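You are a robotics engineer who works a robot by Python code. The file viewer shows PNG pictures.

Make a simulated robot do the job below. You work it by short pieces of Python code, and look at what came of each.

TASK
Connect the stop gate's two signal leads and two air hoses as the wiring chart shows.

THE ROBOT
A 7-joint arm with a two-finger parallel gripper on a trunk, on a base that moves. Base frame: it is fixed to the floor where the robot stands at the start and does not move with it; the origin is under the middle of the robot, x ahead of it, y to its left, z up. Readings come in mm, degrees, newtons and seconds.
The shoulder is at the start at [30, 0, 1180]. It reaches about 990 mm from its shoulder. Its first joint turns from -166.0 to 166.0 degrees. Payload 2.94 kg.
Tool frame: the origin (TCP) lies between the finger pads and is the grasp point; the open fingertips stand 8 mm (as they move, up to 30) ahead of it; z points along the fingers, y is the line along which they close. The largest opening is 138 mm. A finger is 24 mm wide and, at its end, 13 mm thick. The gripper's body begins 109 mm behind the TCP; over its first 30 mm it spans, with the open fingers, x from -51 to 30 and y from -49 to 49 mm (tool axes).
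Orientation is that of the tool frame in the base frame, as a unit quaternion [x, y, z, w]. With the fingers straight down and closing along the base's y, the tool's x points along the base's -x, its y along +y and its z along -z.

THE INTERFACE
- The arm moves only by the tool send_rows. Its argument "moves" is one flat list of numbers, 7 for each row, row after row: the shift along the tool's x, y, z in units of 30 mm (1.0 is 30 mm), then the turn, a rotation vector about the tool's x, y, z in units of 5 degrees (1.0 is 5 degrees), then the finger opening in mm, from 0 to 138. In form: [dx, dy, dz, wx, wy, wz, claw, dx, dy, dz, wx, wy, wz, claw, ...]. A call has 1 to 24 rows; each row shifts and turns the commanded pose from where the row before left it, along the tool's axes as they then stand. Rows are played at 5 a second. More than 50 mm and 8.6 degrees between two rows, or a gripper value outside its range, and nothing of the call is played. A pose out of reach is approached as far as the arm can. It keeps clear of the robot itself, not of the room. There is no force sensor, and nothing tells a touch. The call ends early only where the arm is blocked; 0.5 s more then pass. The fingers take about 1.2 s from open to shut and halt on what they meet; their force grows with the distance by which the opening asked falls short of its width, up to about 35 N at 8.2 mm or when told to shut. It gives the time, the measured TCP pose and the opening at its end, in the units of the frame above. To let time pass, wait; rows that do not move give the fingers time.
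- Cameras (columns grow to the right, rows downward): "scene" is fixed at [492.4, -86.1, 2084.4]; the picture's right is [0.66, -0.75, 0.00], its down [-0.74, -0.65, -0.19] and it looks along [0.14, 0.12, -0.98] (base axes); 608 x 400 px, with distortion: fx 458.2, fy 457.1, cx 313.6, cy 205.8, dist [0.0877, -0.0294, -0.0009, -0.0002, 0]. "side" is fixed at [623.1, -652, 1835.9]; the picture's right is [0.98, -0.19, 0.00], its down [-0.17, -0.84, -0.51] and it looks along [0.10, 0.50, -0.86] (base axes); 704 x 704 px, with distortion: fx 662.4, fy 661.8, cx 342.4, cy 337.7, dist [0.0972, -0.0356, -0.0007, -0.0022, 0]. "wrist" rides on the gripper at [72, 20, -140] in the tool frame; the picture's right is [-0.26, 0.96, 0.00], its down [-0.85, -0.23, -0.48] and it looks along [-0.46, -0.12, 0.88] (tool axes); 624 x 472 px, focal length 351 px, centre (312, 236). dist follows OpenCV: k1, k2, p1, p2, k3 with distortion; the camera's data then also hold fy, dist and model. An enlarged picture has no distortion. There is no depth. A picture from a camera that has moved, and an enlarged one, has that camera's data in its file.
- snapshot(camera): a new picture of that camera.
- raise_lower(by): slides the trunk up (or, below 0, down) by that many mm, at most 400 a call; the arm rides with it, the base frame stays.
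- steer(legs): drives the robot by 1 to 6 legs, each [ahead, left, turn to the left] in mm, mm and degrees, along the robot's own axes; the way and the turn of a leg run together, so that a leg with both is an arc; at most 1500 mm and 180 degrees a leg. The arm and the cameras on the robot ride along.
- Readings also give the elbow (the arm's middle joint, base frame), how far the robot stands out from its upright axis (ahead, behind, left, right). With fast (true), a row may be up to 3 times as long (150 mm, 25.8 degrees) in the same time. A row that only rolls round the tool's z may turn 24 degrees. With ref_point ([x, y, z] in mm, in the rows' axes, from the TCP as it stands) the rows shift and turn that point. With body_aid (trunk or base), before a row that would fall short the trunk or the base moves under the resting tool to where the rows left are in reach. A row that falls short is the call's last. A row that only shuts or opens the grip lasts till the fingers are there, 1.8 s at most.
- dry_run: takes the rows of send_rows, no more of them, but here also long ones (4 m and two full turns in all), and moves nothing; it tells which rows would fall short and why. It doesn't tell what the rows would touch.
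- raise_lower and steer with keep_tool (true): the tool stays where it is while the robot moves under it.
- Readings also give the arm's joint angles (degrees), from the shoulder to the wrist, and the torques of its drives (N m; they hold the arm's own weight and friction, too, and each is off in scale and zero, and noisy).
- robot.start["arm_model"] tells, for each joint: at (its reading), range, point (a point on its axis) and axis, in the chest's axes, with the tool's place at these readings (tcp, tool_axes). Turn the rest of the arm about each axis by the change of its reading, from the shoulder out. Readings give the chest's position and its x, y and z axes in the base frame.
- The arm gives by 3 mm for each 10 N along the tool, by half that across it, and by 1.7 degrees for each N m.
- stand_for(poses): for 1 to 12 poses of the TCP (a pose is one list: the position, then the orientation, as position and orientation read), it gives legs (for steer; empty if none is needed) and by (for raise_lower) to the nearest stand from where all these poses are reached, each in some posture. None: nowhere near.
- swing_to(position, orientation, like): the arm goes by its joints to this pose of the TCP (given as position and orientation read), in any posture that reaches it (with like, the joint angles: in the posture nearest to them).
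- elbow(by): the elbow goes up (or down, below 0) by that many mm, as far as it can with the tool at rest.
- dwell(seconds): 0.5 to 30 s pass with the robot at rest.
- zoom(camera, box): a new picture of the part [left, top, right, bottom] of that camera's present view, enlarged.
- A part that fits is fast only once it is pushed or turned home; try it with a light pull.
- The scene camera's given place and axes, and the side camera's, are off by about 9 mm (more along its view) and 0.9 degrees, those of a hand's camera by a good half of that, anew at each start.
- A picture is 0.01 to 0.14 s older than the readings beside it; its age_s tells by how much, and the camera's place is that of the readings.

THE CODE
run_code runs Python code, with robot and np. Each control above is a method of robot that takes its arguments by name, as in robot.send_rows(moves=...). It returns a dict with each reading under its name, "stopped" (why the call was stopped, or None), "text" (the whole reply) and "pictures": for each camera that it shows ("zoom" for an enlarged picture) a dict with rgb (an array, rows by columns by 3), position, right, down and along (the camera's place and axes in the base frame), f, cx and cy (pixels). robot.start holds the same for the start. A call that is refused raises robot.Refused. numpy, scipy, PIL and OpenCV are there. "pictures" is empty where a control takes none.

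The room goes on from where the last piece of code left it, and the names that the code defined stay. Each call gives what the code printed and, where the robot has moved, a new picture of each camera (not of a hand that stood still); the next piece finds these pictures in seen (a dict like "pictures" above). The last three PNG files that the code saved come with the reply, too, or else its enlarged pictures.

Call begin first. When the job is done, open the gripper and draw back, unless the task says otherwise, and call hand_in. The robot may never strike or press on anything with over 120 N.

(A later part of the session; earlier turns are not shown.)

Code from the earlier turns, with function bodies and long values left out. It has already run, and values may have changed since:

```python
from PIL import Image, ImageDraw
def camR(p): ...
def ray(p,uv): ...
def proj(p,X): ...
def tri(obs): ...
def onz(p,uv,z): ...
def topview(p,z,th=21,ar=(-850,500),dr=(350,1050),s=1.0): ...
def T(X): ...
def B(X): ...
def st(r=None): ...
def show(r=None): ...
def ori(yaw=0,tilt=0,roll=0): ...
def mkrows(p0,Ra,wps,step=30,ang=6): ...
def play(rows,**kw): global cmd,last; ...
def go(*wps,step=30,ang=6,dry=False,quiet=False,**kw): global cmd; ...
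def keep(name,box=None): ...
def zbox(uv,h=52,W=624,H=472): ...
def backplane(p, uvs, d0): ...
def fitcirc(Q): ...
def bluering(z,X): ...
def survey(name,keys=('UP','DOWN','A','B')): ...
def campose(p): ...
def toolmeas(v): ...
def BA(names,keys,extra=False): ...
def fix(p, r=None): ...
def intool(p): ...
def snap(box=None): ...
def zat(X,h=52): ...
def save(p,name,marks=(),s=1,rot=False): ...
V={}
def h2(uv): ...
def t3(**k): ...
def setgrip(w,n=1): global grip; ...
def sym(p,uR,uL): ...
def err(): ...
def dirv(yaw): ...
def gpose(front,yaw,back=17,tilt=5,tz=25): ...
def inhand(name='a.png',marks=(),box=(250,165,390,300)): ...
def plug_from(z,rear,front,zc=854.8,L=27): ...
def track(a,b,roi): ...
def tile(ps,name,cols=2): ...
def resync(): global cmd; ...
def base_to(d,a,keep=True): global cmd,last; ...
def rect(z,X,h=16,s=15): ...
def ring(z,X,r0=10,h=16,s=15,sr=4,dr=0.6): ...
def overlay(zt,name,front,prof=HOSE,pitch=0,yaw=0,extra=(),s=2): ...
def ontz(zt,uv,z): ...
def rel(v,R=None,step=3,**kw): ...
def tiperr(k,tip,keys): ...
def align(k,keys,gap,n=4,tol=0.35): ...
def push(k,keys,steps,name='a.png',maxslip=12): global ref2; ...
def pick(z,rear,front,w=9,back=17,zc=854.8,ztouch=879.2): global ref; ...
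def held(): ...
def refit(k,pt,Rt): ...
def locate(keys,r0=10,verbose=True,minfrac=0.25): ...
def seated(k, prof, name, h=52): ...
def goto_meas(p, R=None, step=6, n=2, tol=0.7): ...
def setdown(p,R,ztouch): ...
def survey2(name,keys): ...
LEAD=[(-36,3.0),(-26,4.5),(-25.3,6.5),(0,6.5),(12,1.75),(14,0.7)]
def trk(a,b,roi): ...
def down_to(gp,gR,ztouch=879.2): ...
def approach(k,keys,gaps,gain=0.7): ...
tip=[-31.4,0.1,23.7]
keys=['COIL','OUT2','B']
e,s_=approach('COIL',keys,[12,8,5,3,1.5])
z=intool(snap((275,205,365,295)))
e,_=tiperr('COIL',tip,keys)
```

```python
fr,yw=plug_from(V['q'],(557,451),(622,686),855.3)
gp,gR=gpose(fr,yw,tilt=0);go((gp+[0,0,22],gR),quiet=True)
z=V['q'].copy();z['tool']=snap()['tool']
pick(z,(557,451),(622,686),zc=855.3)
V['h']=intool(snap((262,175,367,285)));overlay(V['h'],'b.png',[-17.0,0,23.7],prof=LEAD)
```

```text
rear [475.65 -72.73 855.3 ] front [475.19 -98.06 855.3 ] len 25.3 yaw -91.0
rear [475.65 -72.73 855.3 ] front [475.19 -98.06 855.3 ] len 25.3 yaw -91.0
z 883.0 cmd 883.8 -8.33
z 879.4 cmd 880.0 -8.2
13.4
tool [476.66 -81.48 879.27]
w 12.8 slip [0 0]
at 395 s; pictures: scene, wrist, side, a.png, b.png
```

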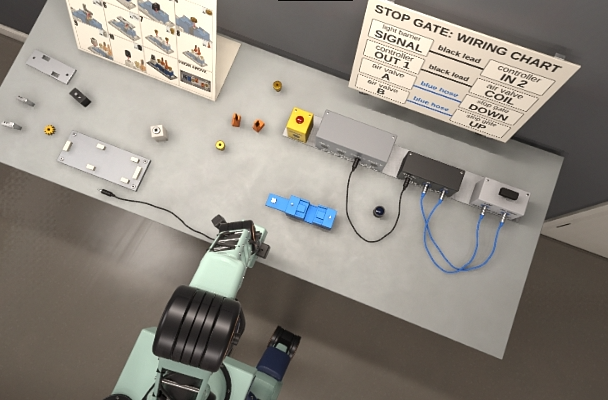

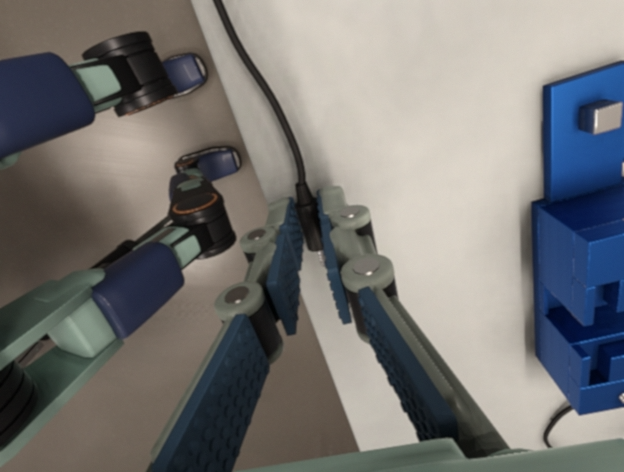

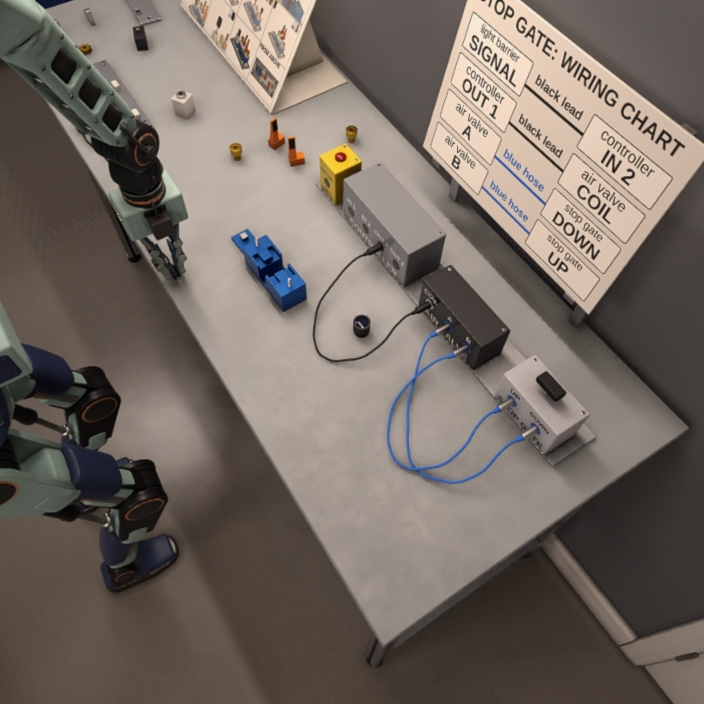

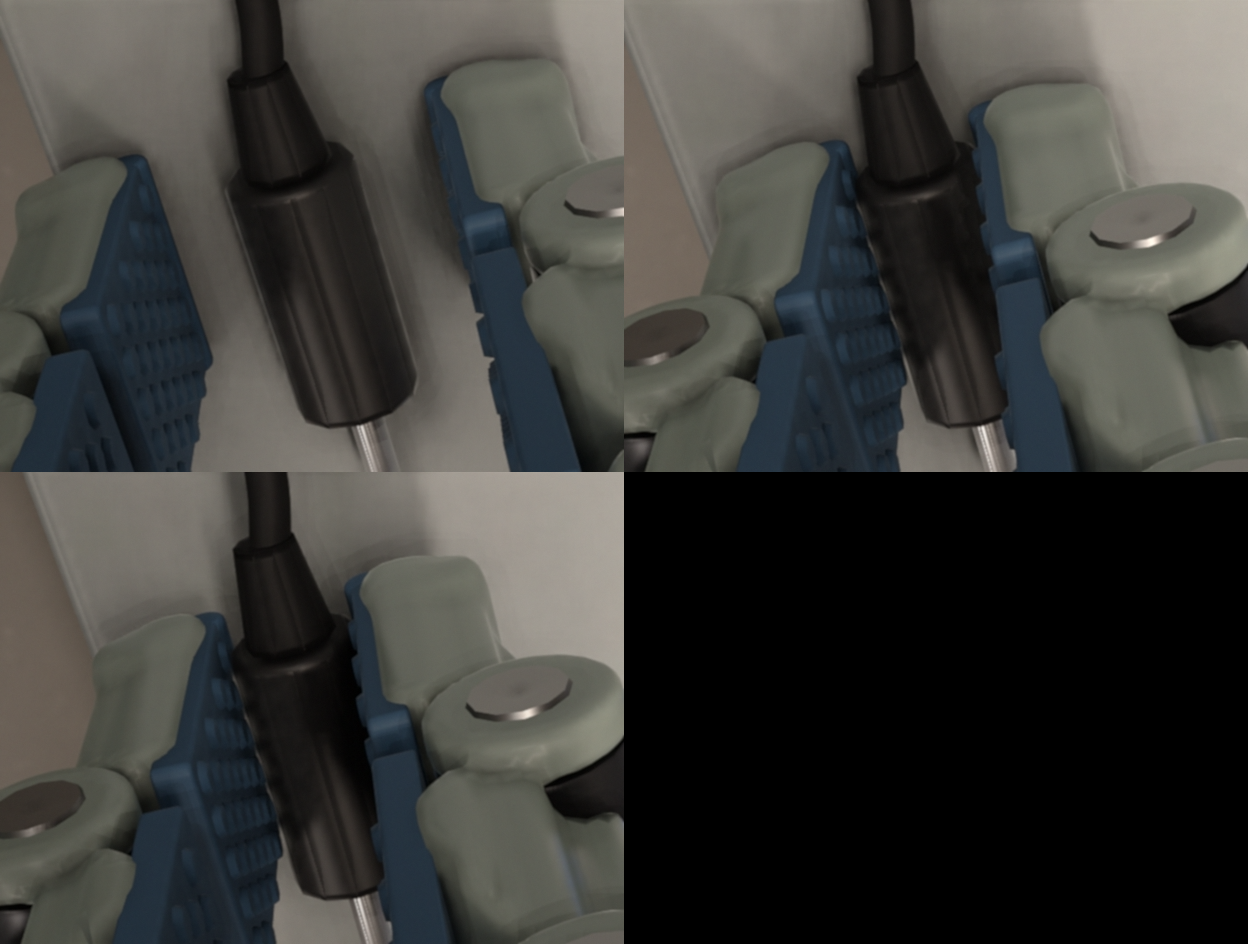

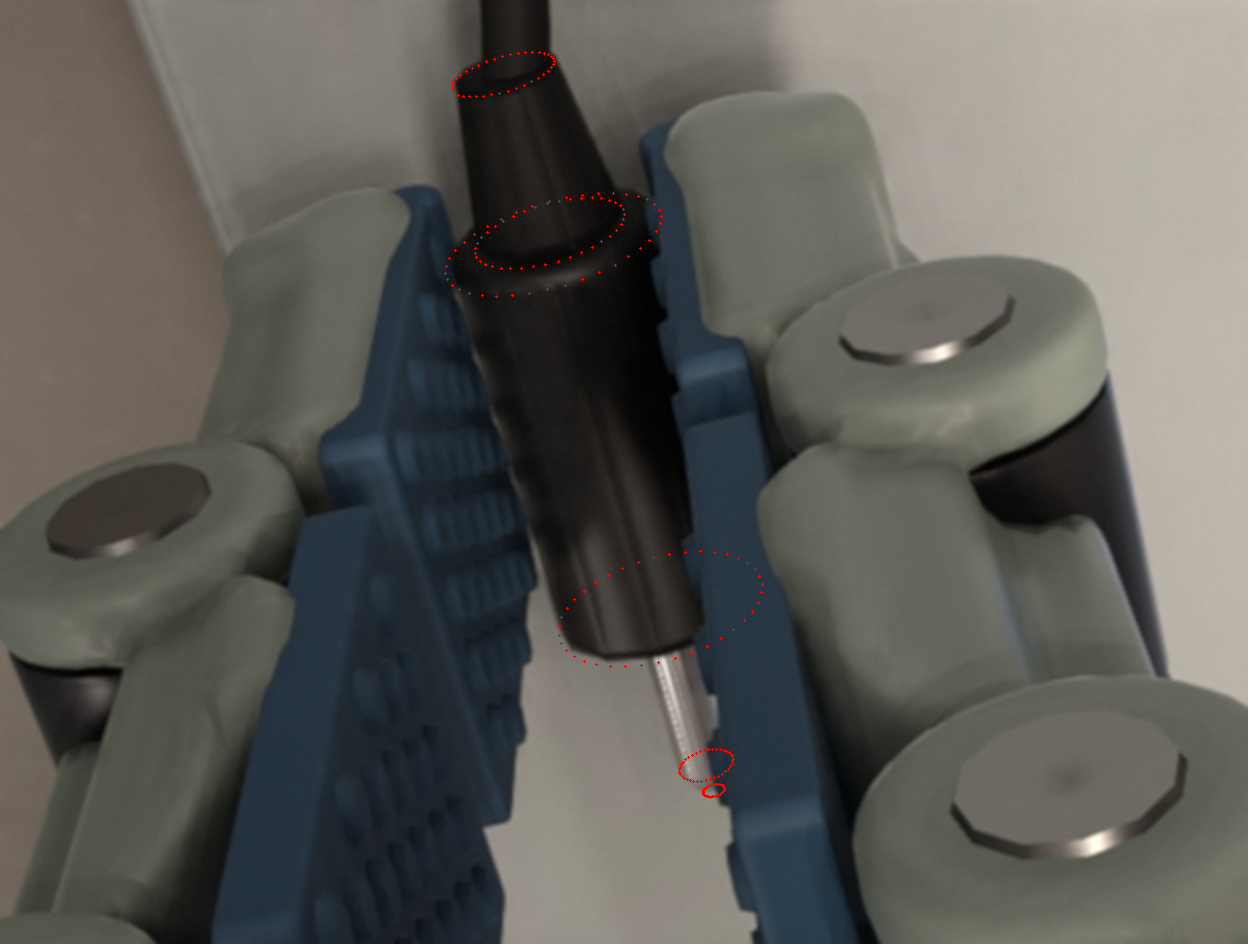

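```python
go(([500,-180,935],ori(-88,0)),([535,-190,1010],ori(-80,0)),step=12,ang=5);held()
s1=robot.snapshot(camera='side')['pictures']['side'];Image.fromarray(s1['rgb']).save('a.png')
go(([630,-195,1030],ori(-50,0)),([700,-197,1020],ori(-20,0)),step=12,ang=5);held()
```

```text
t 399.2 tcp [ 535.94 -191.59 1009.6 ] x [-0.17  0.98  0.  ] z [ 0.  0. -1.] w 12.8 J [43.2, 19.2, 34.6, 120.9, -15.2, 44.2, 80.6] base [ 117.9  -101.38] 20.8 trunk [-399.0, 54.0] stop None
w 12.8 boot shift px [0 0]
t 402.8 tcp [ 702.39 -196.89 1020.1 ] x [-0.94  0.34 -0.  ] z [ 0. -0. -1.] w 13.1 J [37.1, 44.2, 43.3, 84.8, -32.4, 63.9, 32.2] base [ 117.9  -101.38] 20.8 trunk [-399.0, 54.0] stop None
w 13.1 boot shift px [1 0]
at 403 s; pictures: scene, wrist, side, a.png
```

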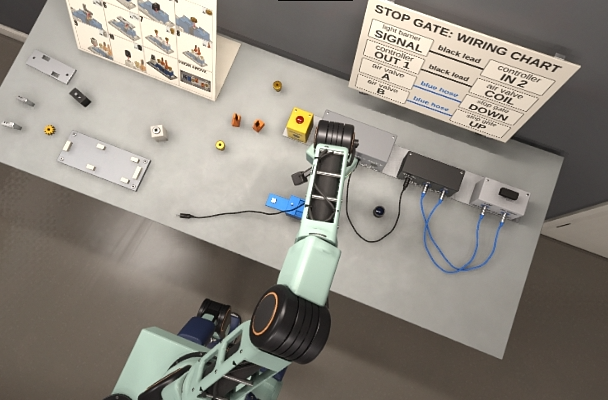

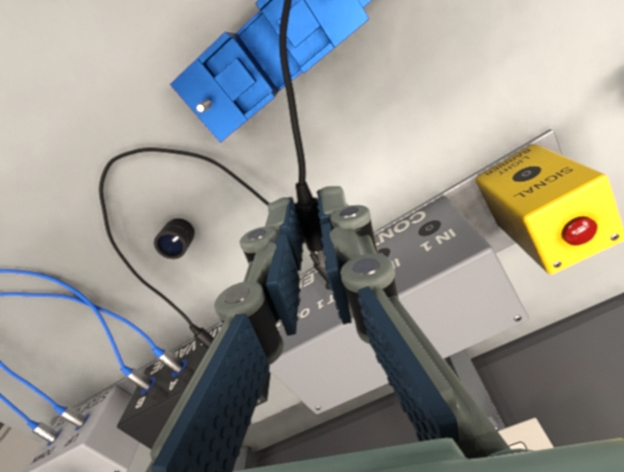

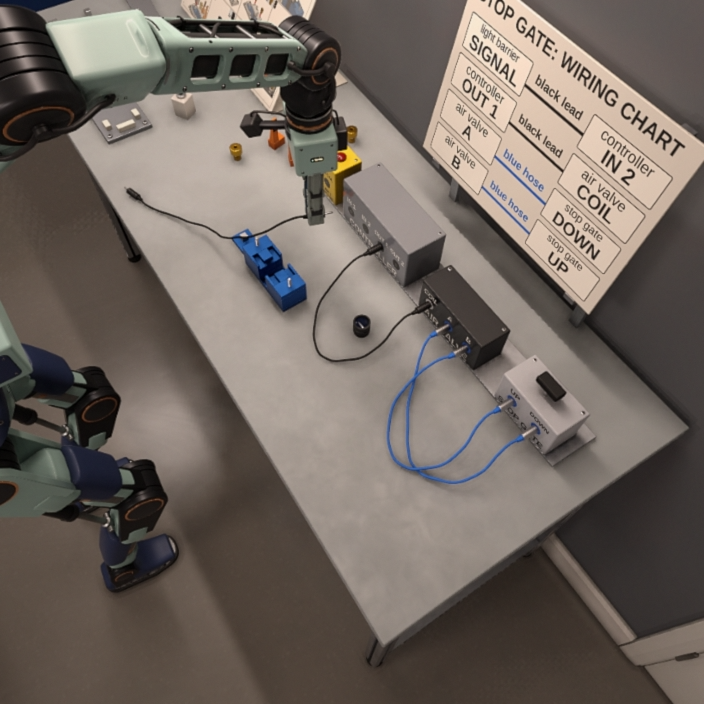

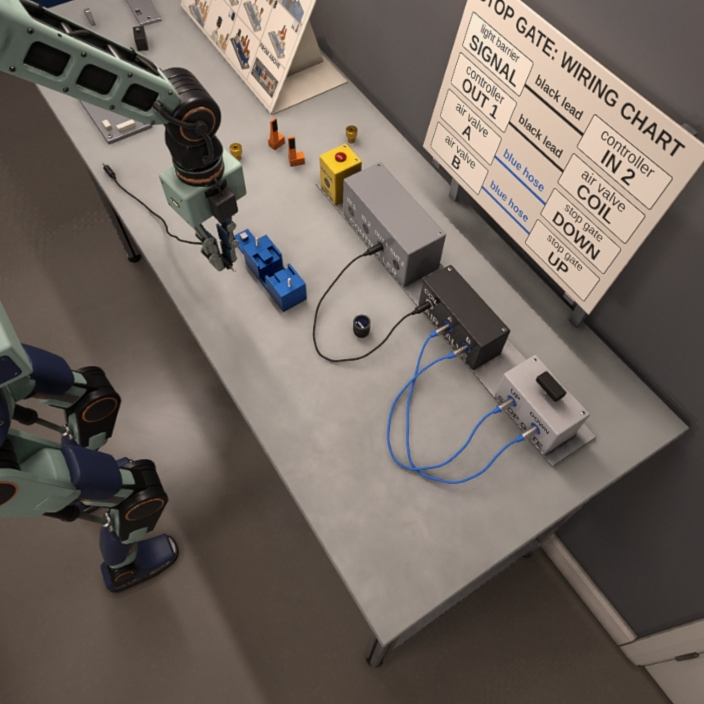

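```python
go(([755,-197,1005],ori(-12,0)),([758,-196.7,950],ori(-3,0)),([755,-196.7,918.5],ori(0,0)),step=10,ang=4);held()
robot.zoom(camera='side',box=[120,150,400,330])
```

```text
t 406.7 tcp [ 756.38 -198.55  917.4 ] x [-1.    0.01  0.  ] z [-0.  0. -1.] w 13.1 J [31.1, 60.5, 41.0, 72.1, -40.2, 61.8, 13.9] base [ 117.9  -101.38] 20.8 trunk [-399.0, 54.0] stop None
w 13.1 boot shift px [0 0]
at 407 s; pictures: scene, wrist, side, 1252_zoom.png, 1253_zoom.png
```

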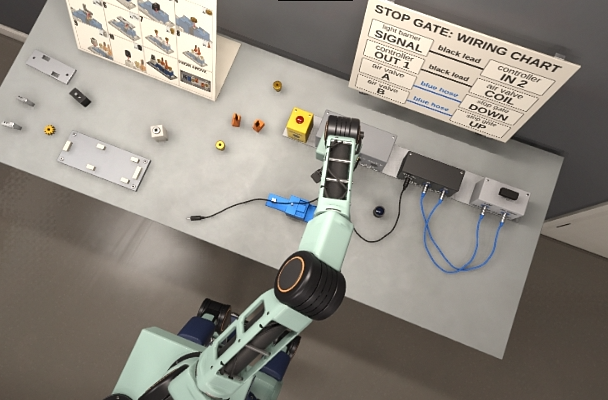

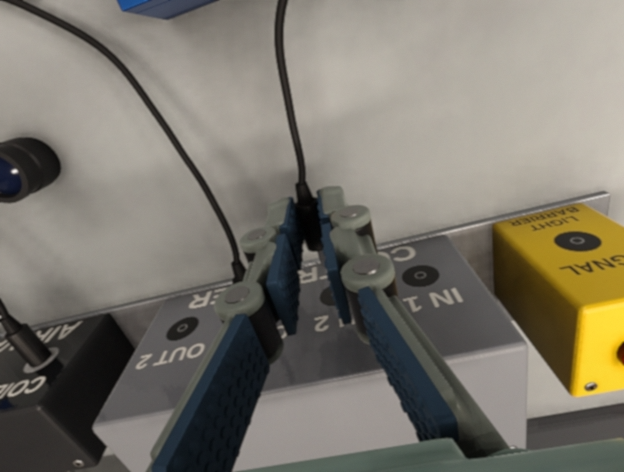

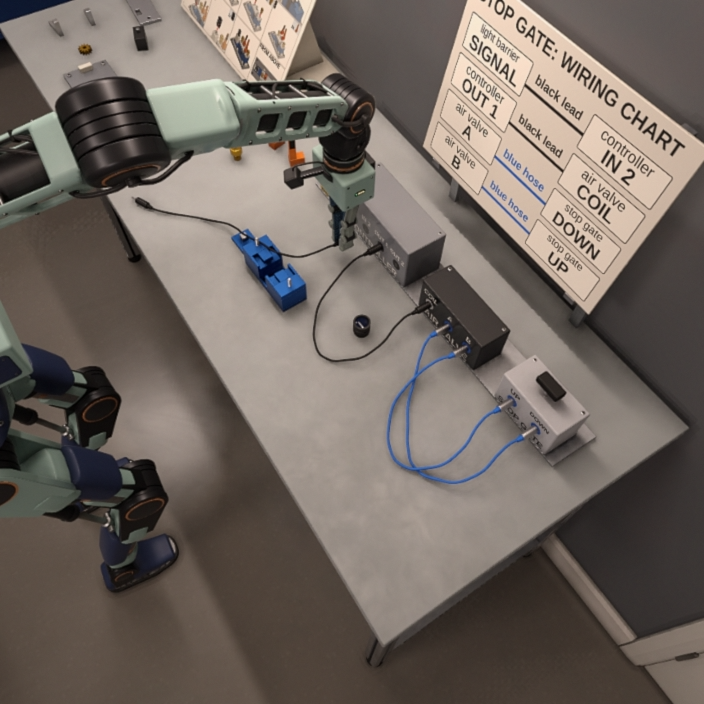

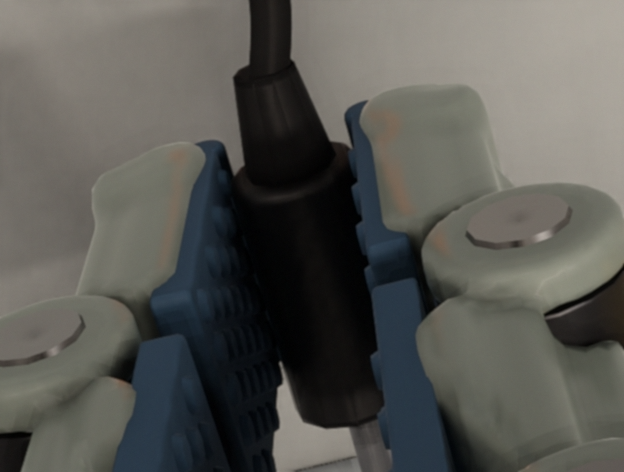

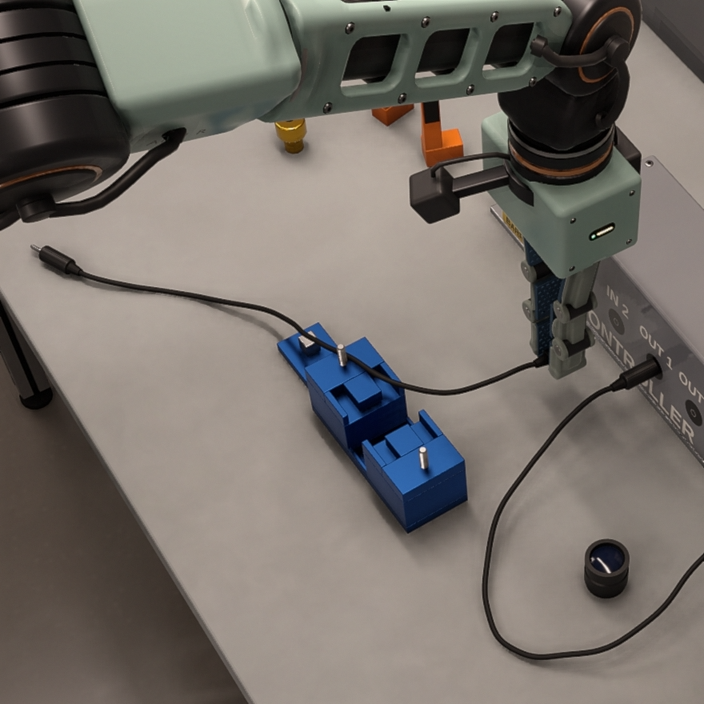

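```python
tip=[-30.9,0,23.6];keys=['IN2','IN1','OUT2','SIGNAL']
e,s_=approach('IN2',keys,[11,8,5,3,1.5],gain=0.6)
z=intool(snap((275,205,365,295)));overlay(z,'a.png',[-16.9,0,23.6],prof=LEAD,extra=[(s_,10),(s_,2.15)])
```

```text
IN2 [ 0.   -0.78 -0.61] 9.947 0.025 0.42
   IN1 [ 0.   -0.59 -0.69] 10.061 0.026 0.93
   OUT2 [ 0.   -0.61 -0.54] 10.014 0.039 0.97
   SIGNAL [ 0.   -0.6  -0.77] 10.066 0.056 0.99
tcp [ 756.32 -198.53  917.77] cmd [ 755.  -196.7  918.5] socket-tip [19.89  1.98 -0.04]
cmd [ 763.89 -194.72  918.46] socket-tip [11.02 -1.28  0.73] rot [ 0.11  0.2  -0.33]
cmd [ 766.91 -195.49  918.9 ] socket-tip [ 7.79  0.24 -0.4 ] rot [ 0.13  0.18 -0.36]
cmd [ 769.7  -195.35  918.66] socket-tip [ 5.92 -0.53 -0.08] rot [ 0.11  0.19 -0.35]
cmd [ 772.62 -195.66  918.61] socket-tip [ 2.89  0.21 -0.04] rot [ 0.1   0.1  -0.35]
cmd [ 774.01 -195.53  918.59] socket-tip [0.99 0.88 0.09] rot [ 0.12  0.1  -0.33]
at 410 s; pictures: scene, wrist, side, a.png
```

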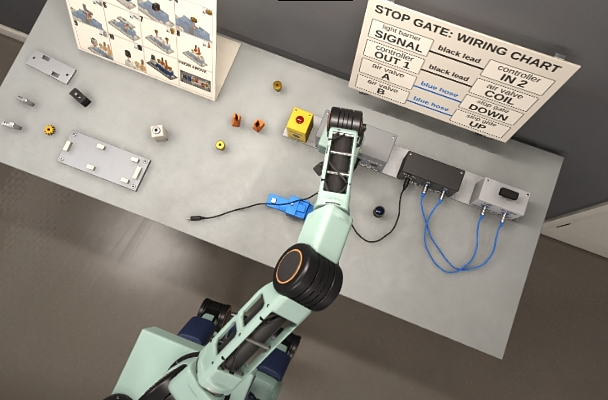

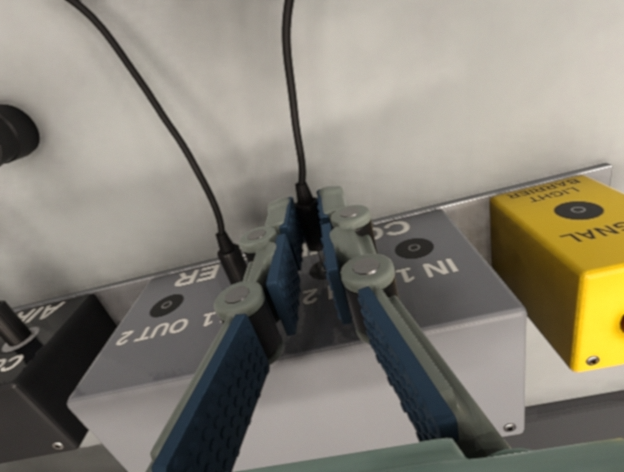

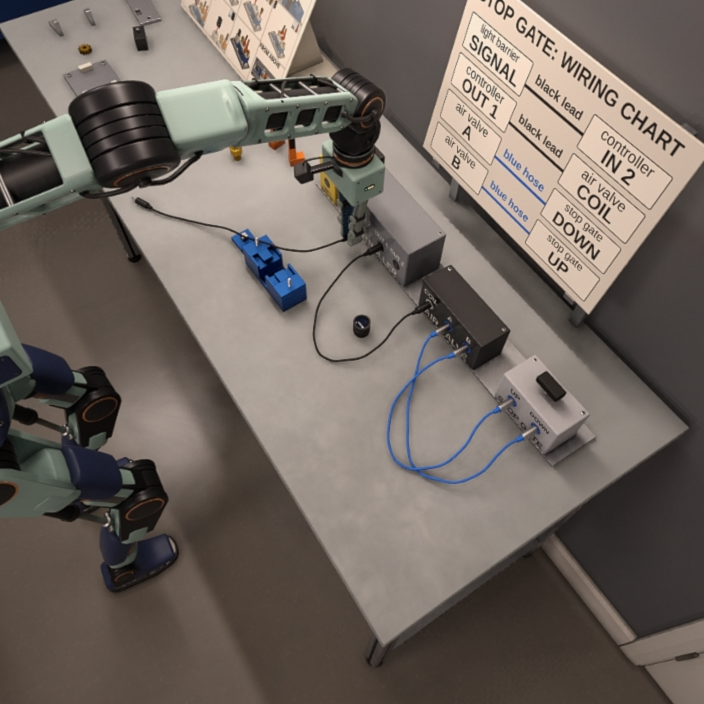

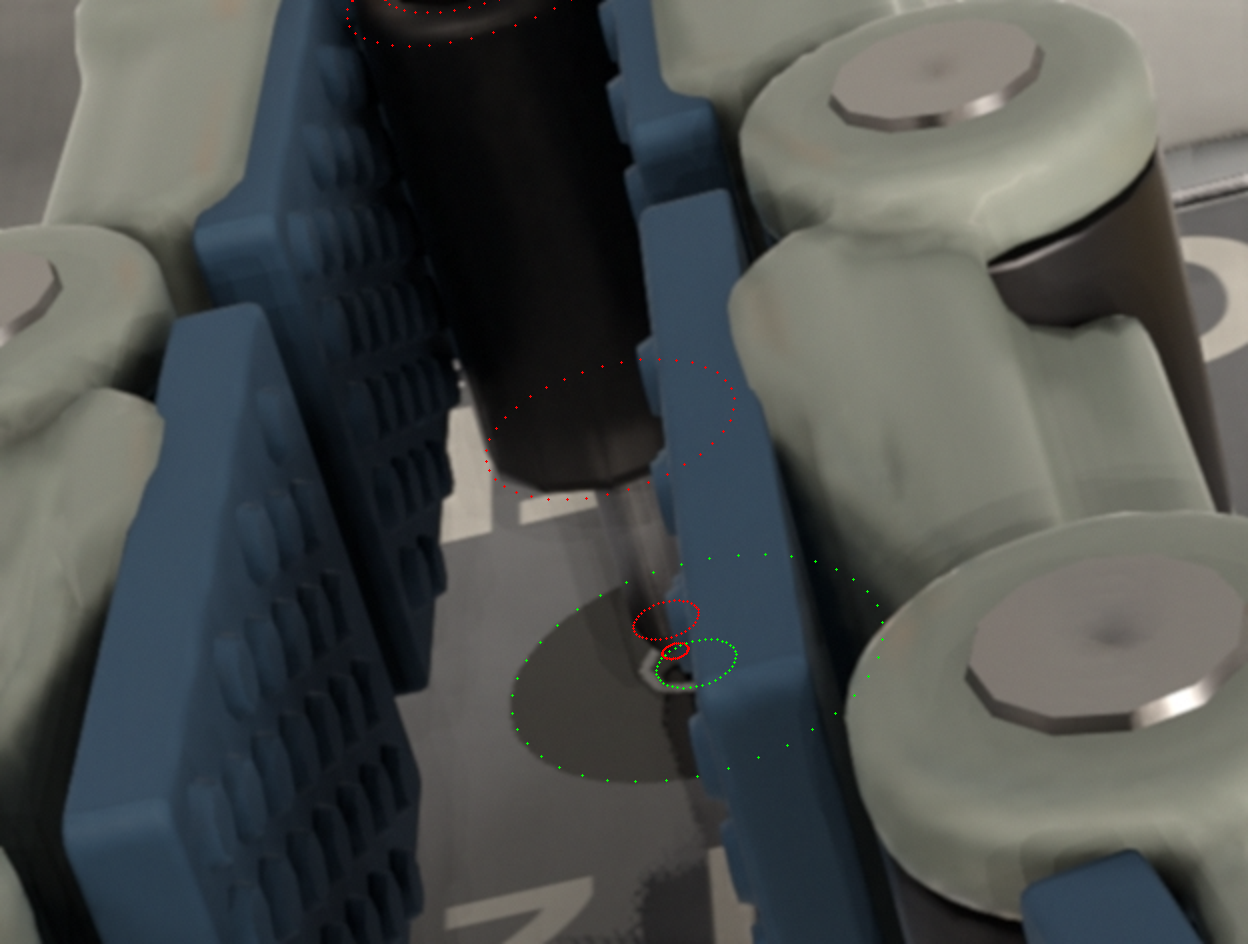

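```python
def finish(k,keys):
    push(k,keys,[1.5,1.5,2,2],name='b.png')
    e,_=tiperr(k,tip,keys)
    if e[0]<-3:
        print(setgrip(6,2));push(k,keys,[2,2,2,2,2,2,2,1.5],maxslip=5)
for i in range(3):
    rel([0,0.6*e[1],0.6*e[2]]);e,s_=tiperr('IN2',tip,keys)
    if np.abs(e[1:]).max()<0.5: finish('IN2',keys);break
```

```text
IN2 [ 0.   -0.98 -0.58] 9.841 0.058 0.42
   IN1 [ 0.   -0.42 -0.72] 10.102 0.027 0.9
   OUT2 [ 0.   -0.9  -0.52] 10.055 0.041 0.97
   SIGNAL [ 0.   -0.08 -0.83] 10.112 0.06 0.99
tcp [ 775.28 -197.16  917.63] cmd [ 774.01 -195.01  918.64] socket-tip [0.93 0.64 0.1 ]
   IN2 [ 0.   -0.04  0.04] 10.003 0.027 0.51
   IN1 [ 0.   -0.01 -0.07] 10.052 0.025 0.88
   OUT2 [0.   0.34 0.14] 9.992 0.042 0.97
   SIGNAL [ 0.   -0.06 -0.18] 10.069 0.06 1.0
tcp [ 775.97 -195.71  917.6 ] cmd [ 774.01 -194.62  918.7 ] socket-tip [ 0.24 -0.83  0.13]
   IN2 [ 0.    0.05 -0.04] 10.063 0.037 0.52
   IN1 [ 0.    0.01 -0.14] 10.054 0.028 0.9
   OUT2 [0.   0.35 0.09] 9.99 0.044 0.98
   SIGNAL [ 0.   -0.02 -0.28] 10.069 0.06 1.0
tcp [ 775.89 -195.98  917.56] cmd [ 774.01 -195.12  918.77] socket-tip [ 0.32 -0.56  0.17]
at 411 s; pictures: scene, wrist, side, 1307_zoom.png, 1308_zoom.png, 1309_zoom.png
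```

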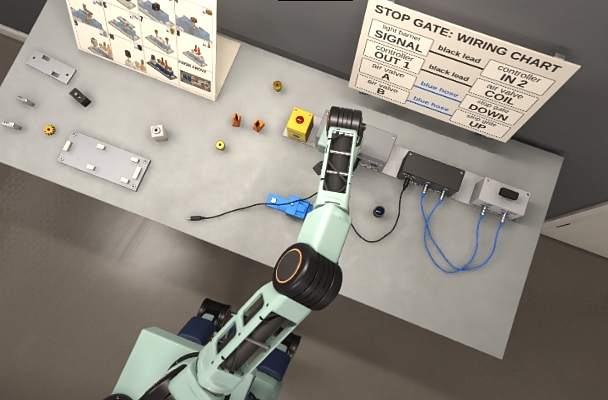

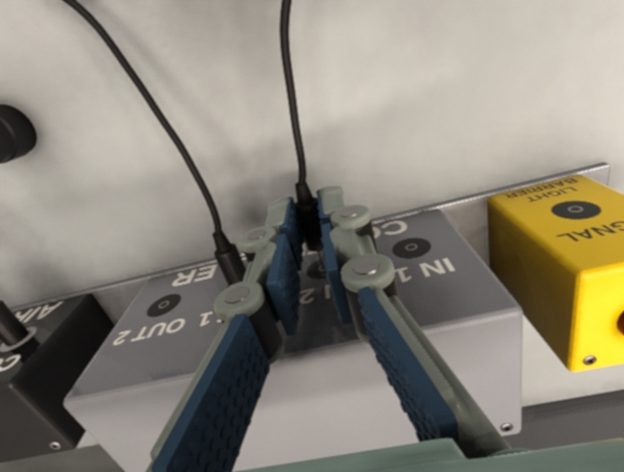

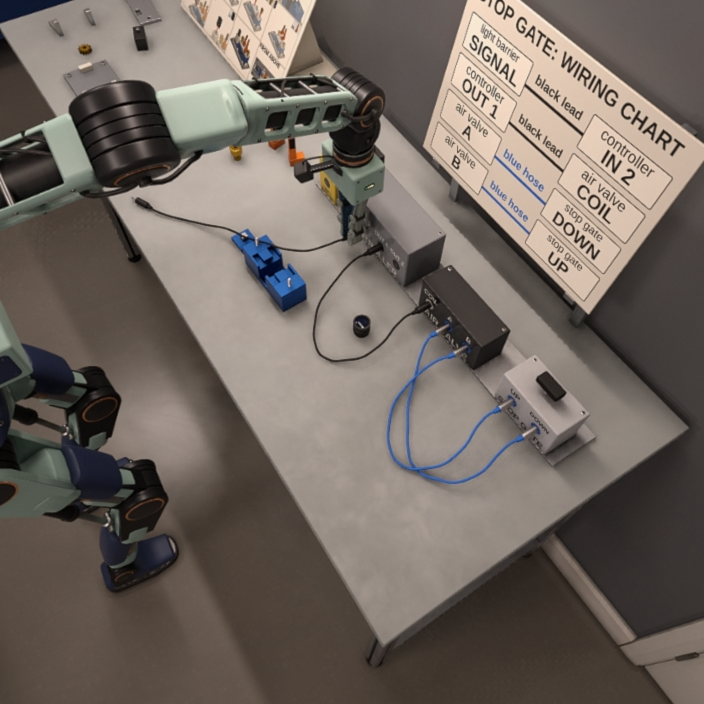

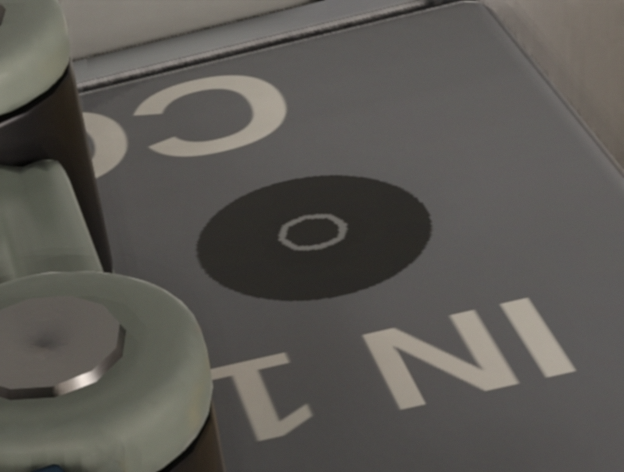

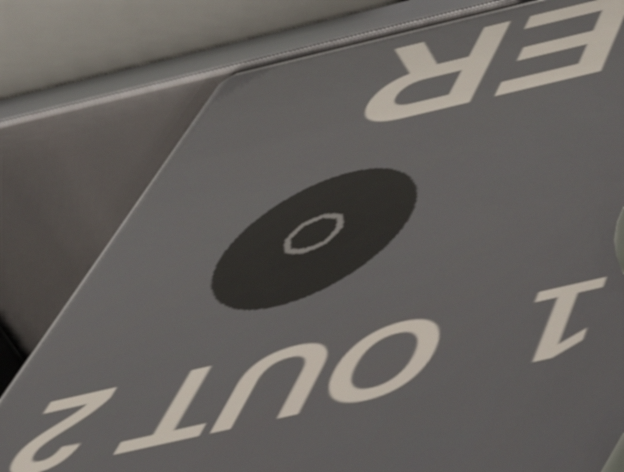

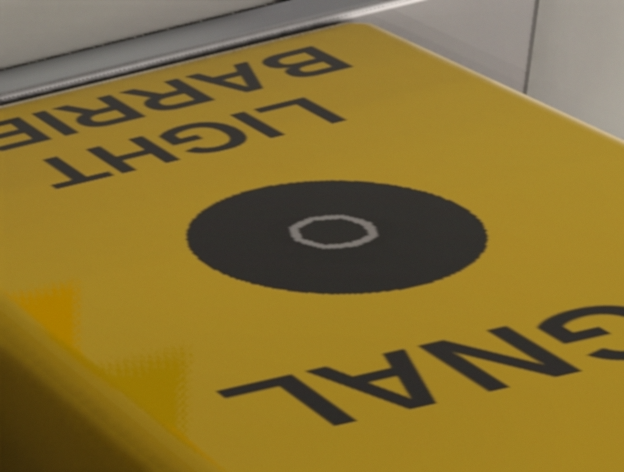

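```python
rel([0.3,-0.2,0]);finish('IN2',keys)
```

```text
cmd [ 775.81 -195.32  918.77] tcp [ 777.16 -197.31  917.95] socket-tip [-0.97  0.76 -0.24] slip px [0 0] w 12.7 tq [-0.57, -14.47, 4.82, -5.38, 0.12, 0.06, -0.05]
cmd [ 777.31 -195.32  918.77] tcp [ 778.03 -196.76  917.98] socket-tip [-1.83  0.23 -0.26] slip px [0 0] w 12.7 tq [-0.64, -14.47, 4.75, -5.42, 0.06, 0.09, -0.03]
cmd [ 779.31 -195.32  918.77] tcp [ 779.33 -196.57  918.  ] socket-tip [-3.09 -0.03 -0.23] slip px [0 0] w 12.7 tq [0.3, -14.87, 4.25, -6.14, -0.51, -0.33, -0.03]
cmd [ 781.31 -195.32  918.77] tcp [ 780.77 -196.53  918.08] socket-tip [-4.48 -0.04 -0.24] slip px [0 0] w 12.7 tq [-0.1, -15.26, 4.6, -6.87, -0.68, -0.88, 0.01]
   IN2 [ 0.   -0.48 -0.2 ] 10.07 0.028 0.51
   IN1 [ 0.   -0.15 -0.17] 10.103 0.028 0.91
   OUT2 [ 0.   -0.91 -0.35] 10.082 0.039 0.96
   SIGNAL [ 0.    0.11 -0.06] 10.101 0.061 1.0
tcp [ 780.76 -196.54  918.08] cmd [ 781.31 -195.32  918.77] socket-tip [-4.47 -0.03 -0.25]
12.7
cmd [ 783.31 -195.32  918.77] tcp [ 783.46 -196.45  918.01] socket-tip [-7.21 -0.07 -0.22] slip px [0 0] w 12.7 tq [0.65, -15.07, 5.17, -5.76, -0.52, -0.75, -0.02]
cmd [ 785.31 -195.32  918.77] tcp [ 784.48 -196.64  918.07] socket-tip [-8.15  0.03 -0.2 ] slip px [0 0] w 12.7 tq [0.66, -15.7, 4.95, -6.42, -0.75, -1.3, 0.07]
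cmd [ 787.31 -195.32  918.77] tcp [ 784.98 -196.7   918.15] socket-tip [-8.6   0.04 -0.19] slip px [0 0] w 12.7 tq [0.75, -15.9, 5.18, -7.75, -1.32, -1.7, 0.07]
cmd [ 789.31 -195.32  918.77] tcp [ 786.04 -196.66  918.31] socket-tip [-9.57  0.04 -0.24] slip px [0 0] w 12.7 tq [-0.61, -16.12, 5.12, -8.43, -1.23, -2.53, 0.0]
cmd [ 791.31 -195.32  918.77] tcp [ 788.92 -196.58  918.12] socket-tip [-12.53   0.03  -0.16] slip px [0 0] w 12.7 tq [-0.27, -15.66, 5.1, -7.14, -1.17, -2.31, 0.05]
cmd [ 793.31 -195.32  918.77] tcp [ 790.47 -196.67  918.17] socket-tip [-14.05   0.07  -0.17] slip px [0 0] w 12.7 tq [-0.08, -16.25, 5.12, -7.44, -1.25, -2.44, 0.07]
cmd [ 795.31 -195.32  918.77] tcp [ 790.58 -196.64  918.22] socket-tip [-14.08   0.06  -0.12] slip px [0 0] w 12.7 tq [-1.66, -16.64, 5.76, -9.08, -1.2, -3.46, 0.02]
cmd [ 796.81 -195.32  918.77] tcp [ 790.75 -196.69  918.32] socket-tip [-14.11   0.08  -0.04] slip px [0 0] w 12.7 tq [-1.52, -17.32, 6.07, -10.06, -1.6, -4.21, 0.04]
at 421 s; pictures: scene, wrist, side, b.png, a.png
```

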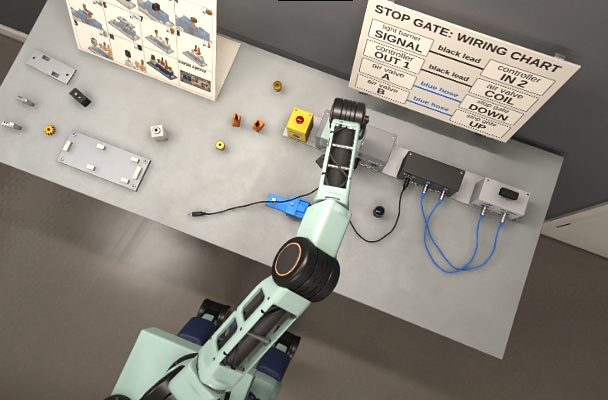

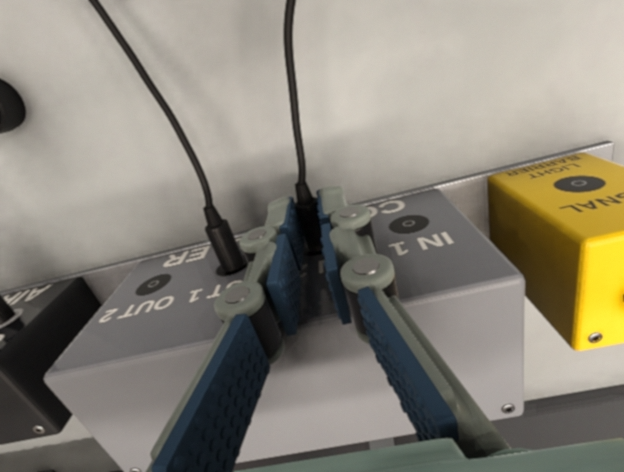

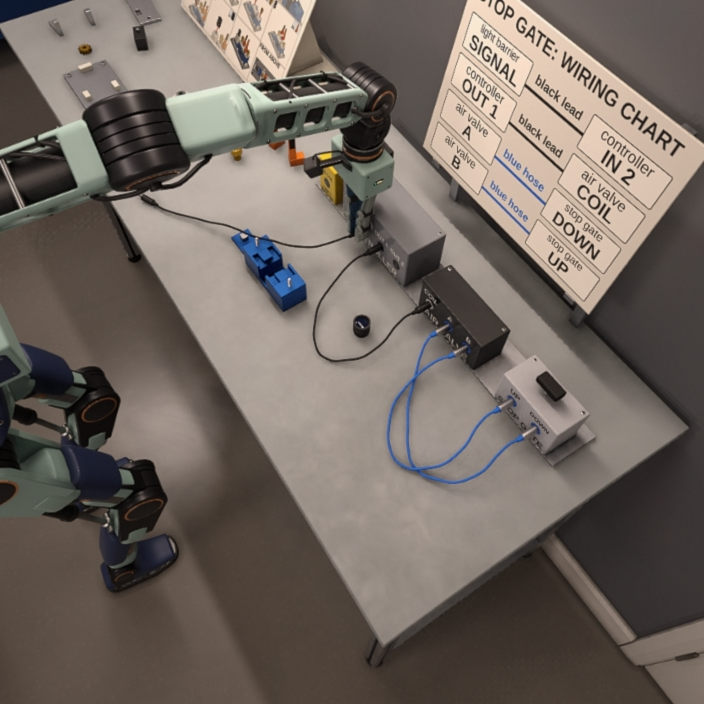

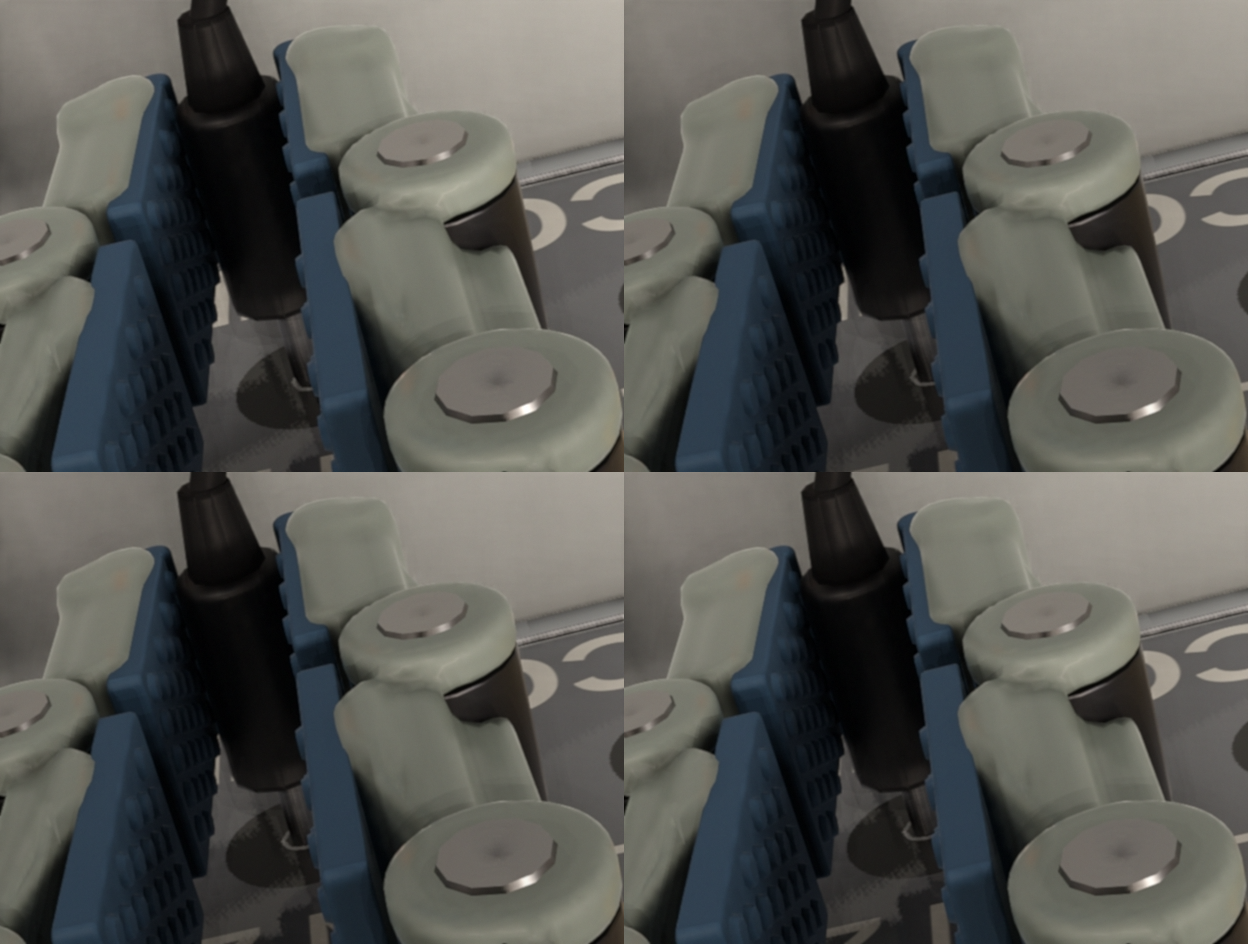

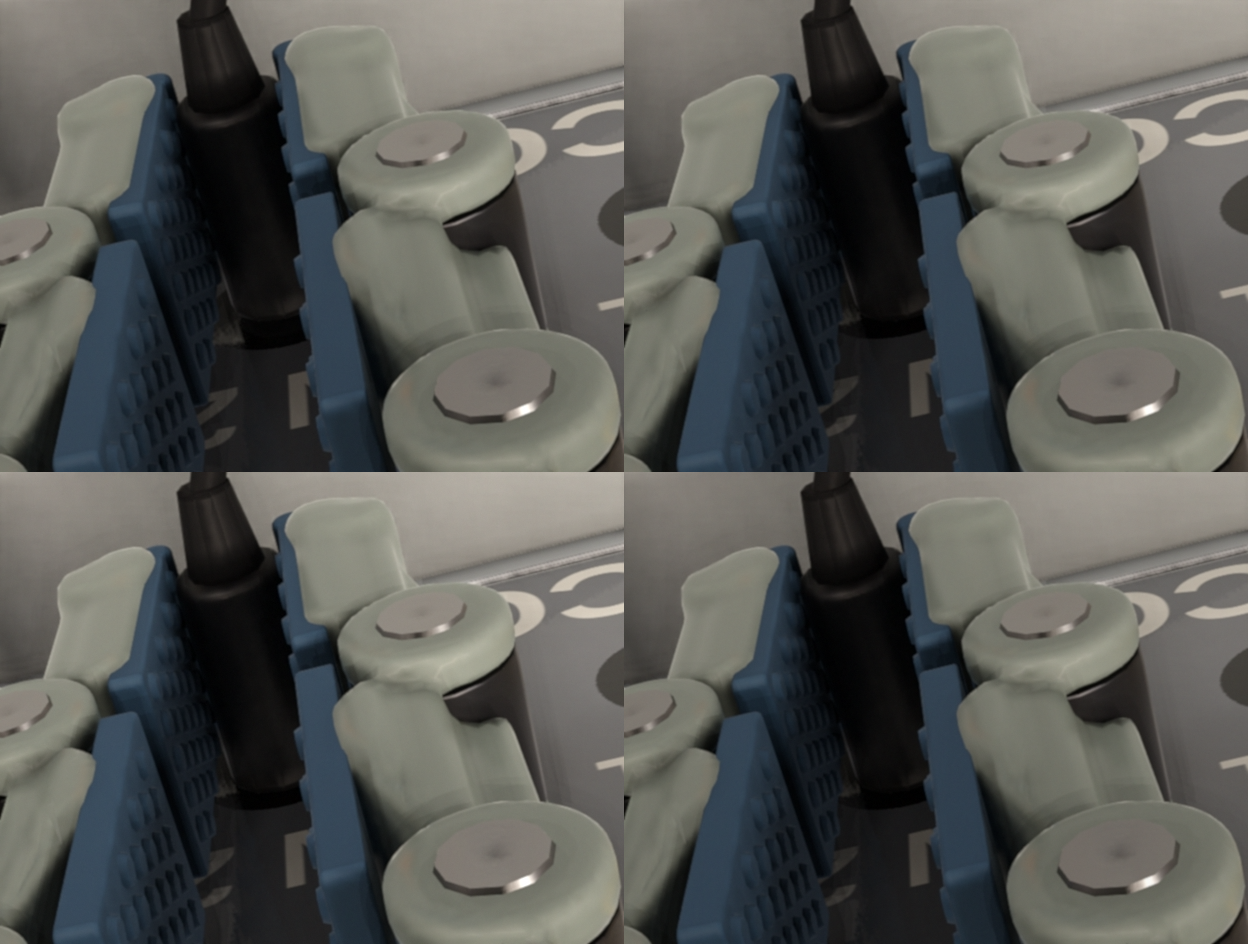

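```python
push('IN2',keys,[-7.3,-2.7,2.7],maxslip=30,name='c.png')
setgrip(24,2)
rel([-6,0,0]);rel([-10,0,60],step=12);setgrip(44)
seated('IN2',LEAD,'b.png')
setgrip(32)
X=T(onz(seen['scene'],(196,214),855))-[15,0,0];print(X)
go(([680,-100,1010],ori(30,0)),([X[0]+5,X[1]-5,980],ori(120,0)),([X[0]+5,X[1]-5,925],ori(120,0)))
V['q']=snap((210,110,420,300));save(V['q'],'a.png',s=2)
```

```text
cmd [ 789.51 -195.32  918.77] tcp [ 790.37 -196.57  917.89] socket-tip [-14.13   0.03  -0.13] slip px [0 0] w 12.7 tq [0.81, -15.46, 4.69, -5.39, -0.24, -0.13, 0.07]
cmd [ 786.81 -195.32  918.77] tcp [ 790.21 -196.61  917.74] socket-tip [-14.13   0.05  -0.18] slip px [0 0] w 12.7 tq [0.82, -14.92, 4.36, -4.15, 0.18, 0.87, 0.04]
cmd [ 789.51 -195.32  918.77] tcp [ 790.34 -196.53  917.86] socket-tip [-14.13  -0.    -0.13] slip px [0 0] w 12.7 tq [-0.48, -15.02, 4.69, -5.7, -0.08, -0.34, -0.03]
IN2 [ 0.   -0.45 -0.76] 10.114413035380014 0.08593937826061145 0.6666666666666666
[502.8 115.7 855. ]
t 432.8 tcp [509.64 109.64 924.  ] x [ 0.5  -0.87 -0.  ] z [-0.  0. -1.] w 31.6 J [20.1, 52.1, 65.4, 119.3, -62.2, 54.1, -38.7] base [ 117.9  -101.38] 20.8 trunk [-399.0, 54.0] stop None
at 433 s; pictures: scene, wrist, side, c.png, b.png, a.png
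```

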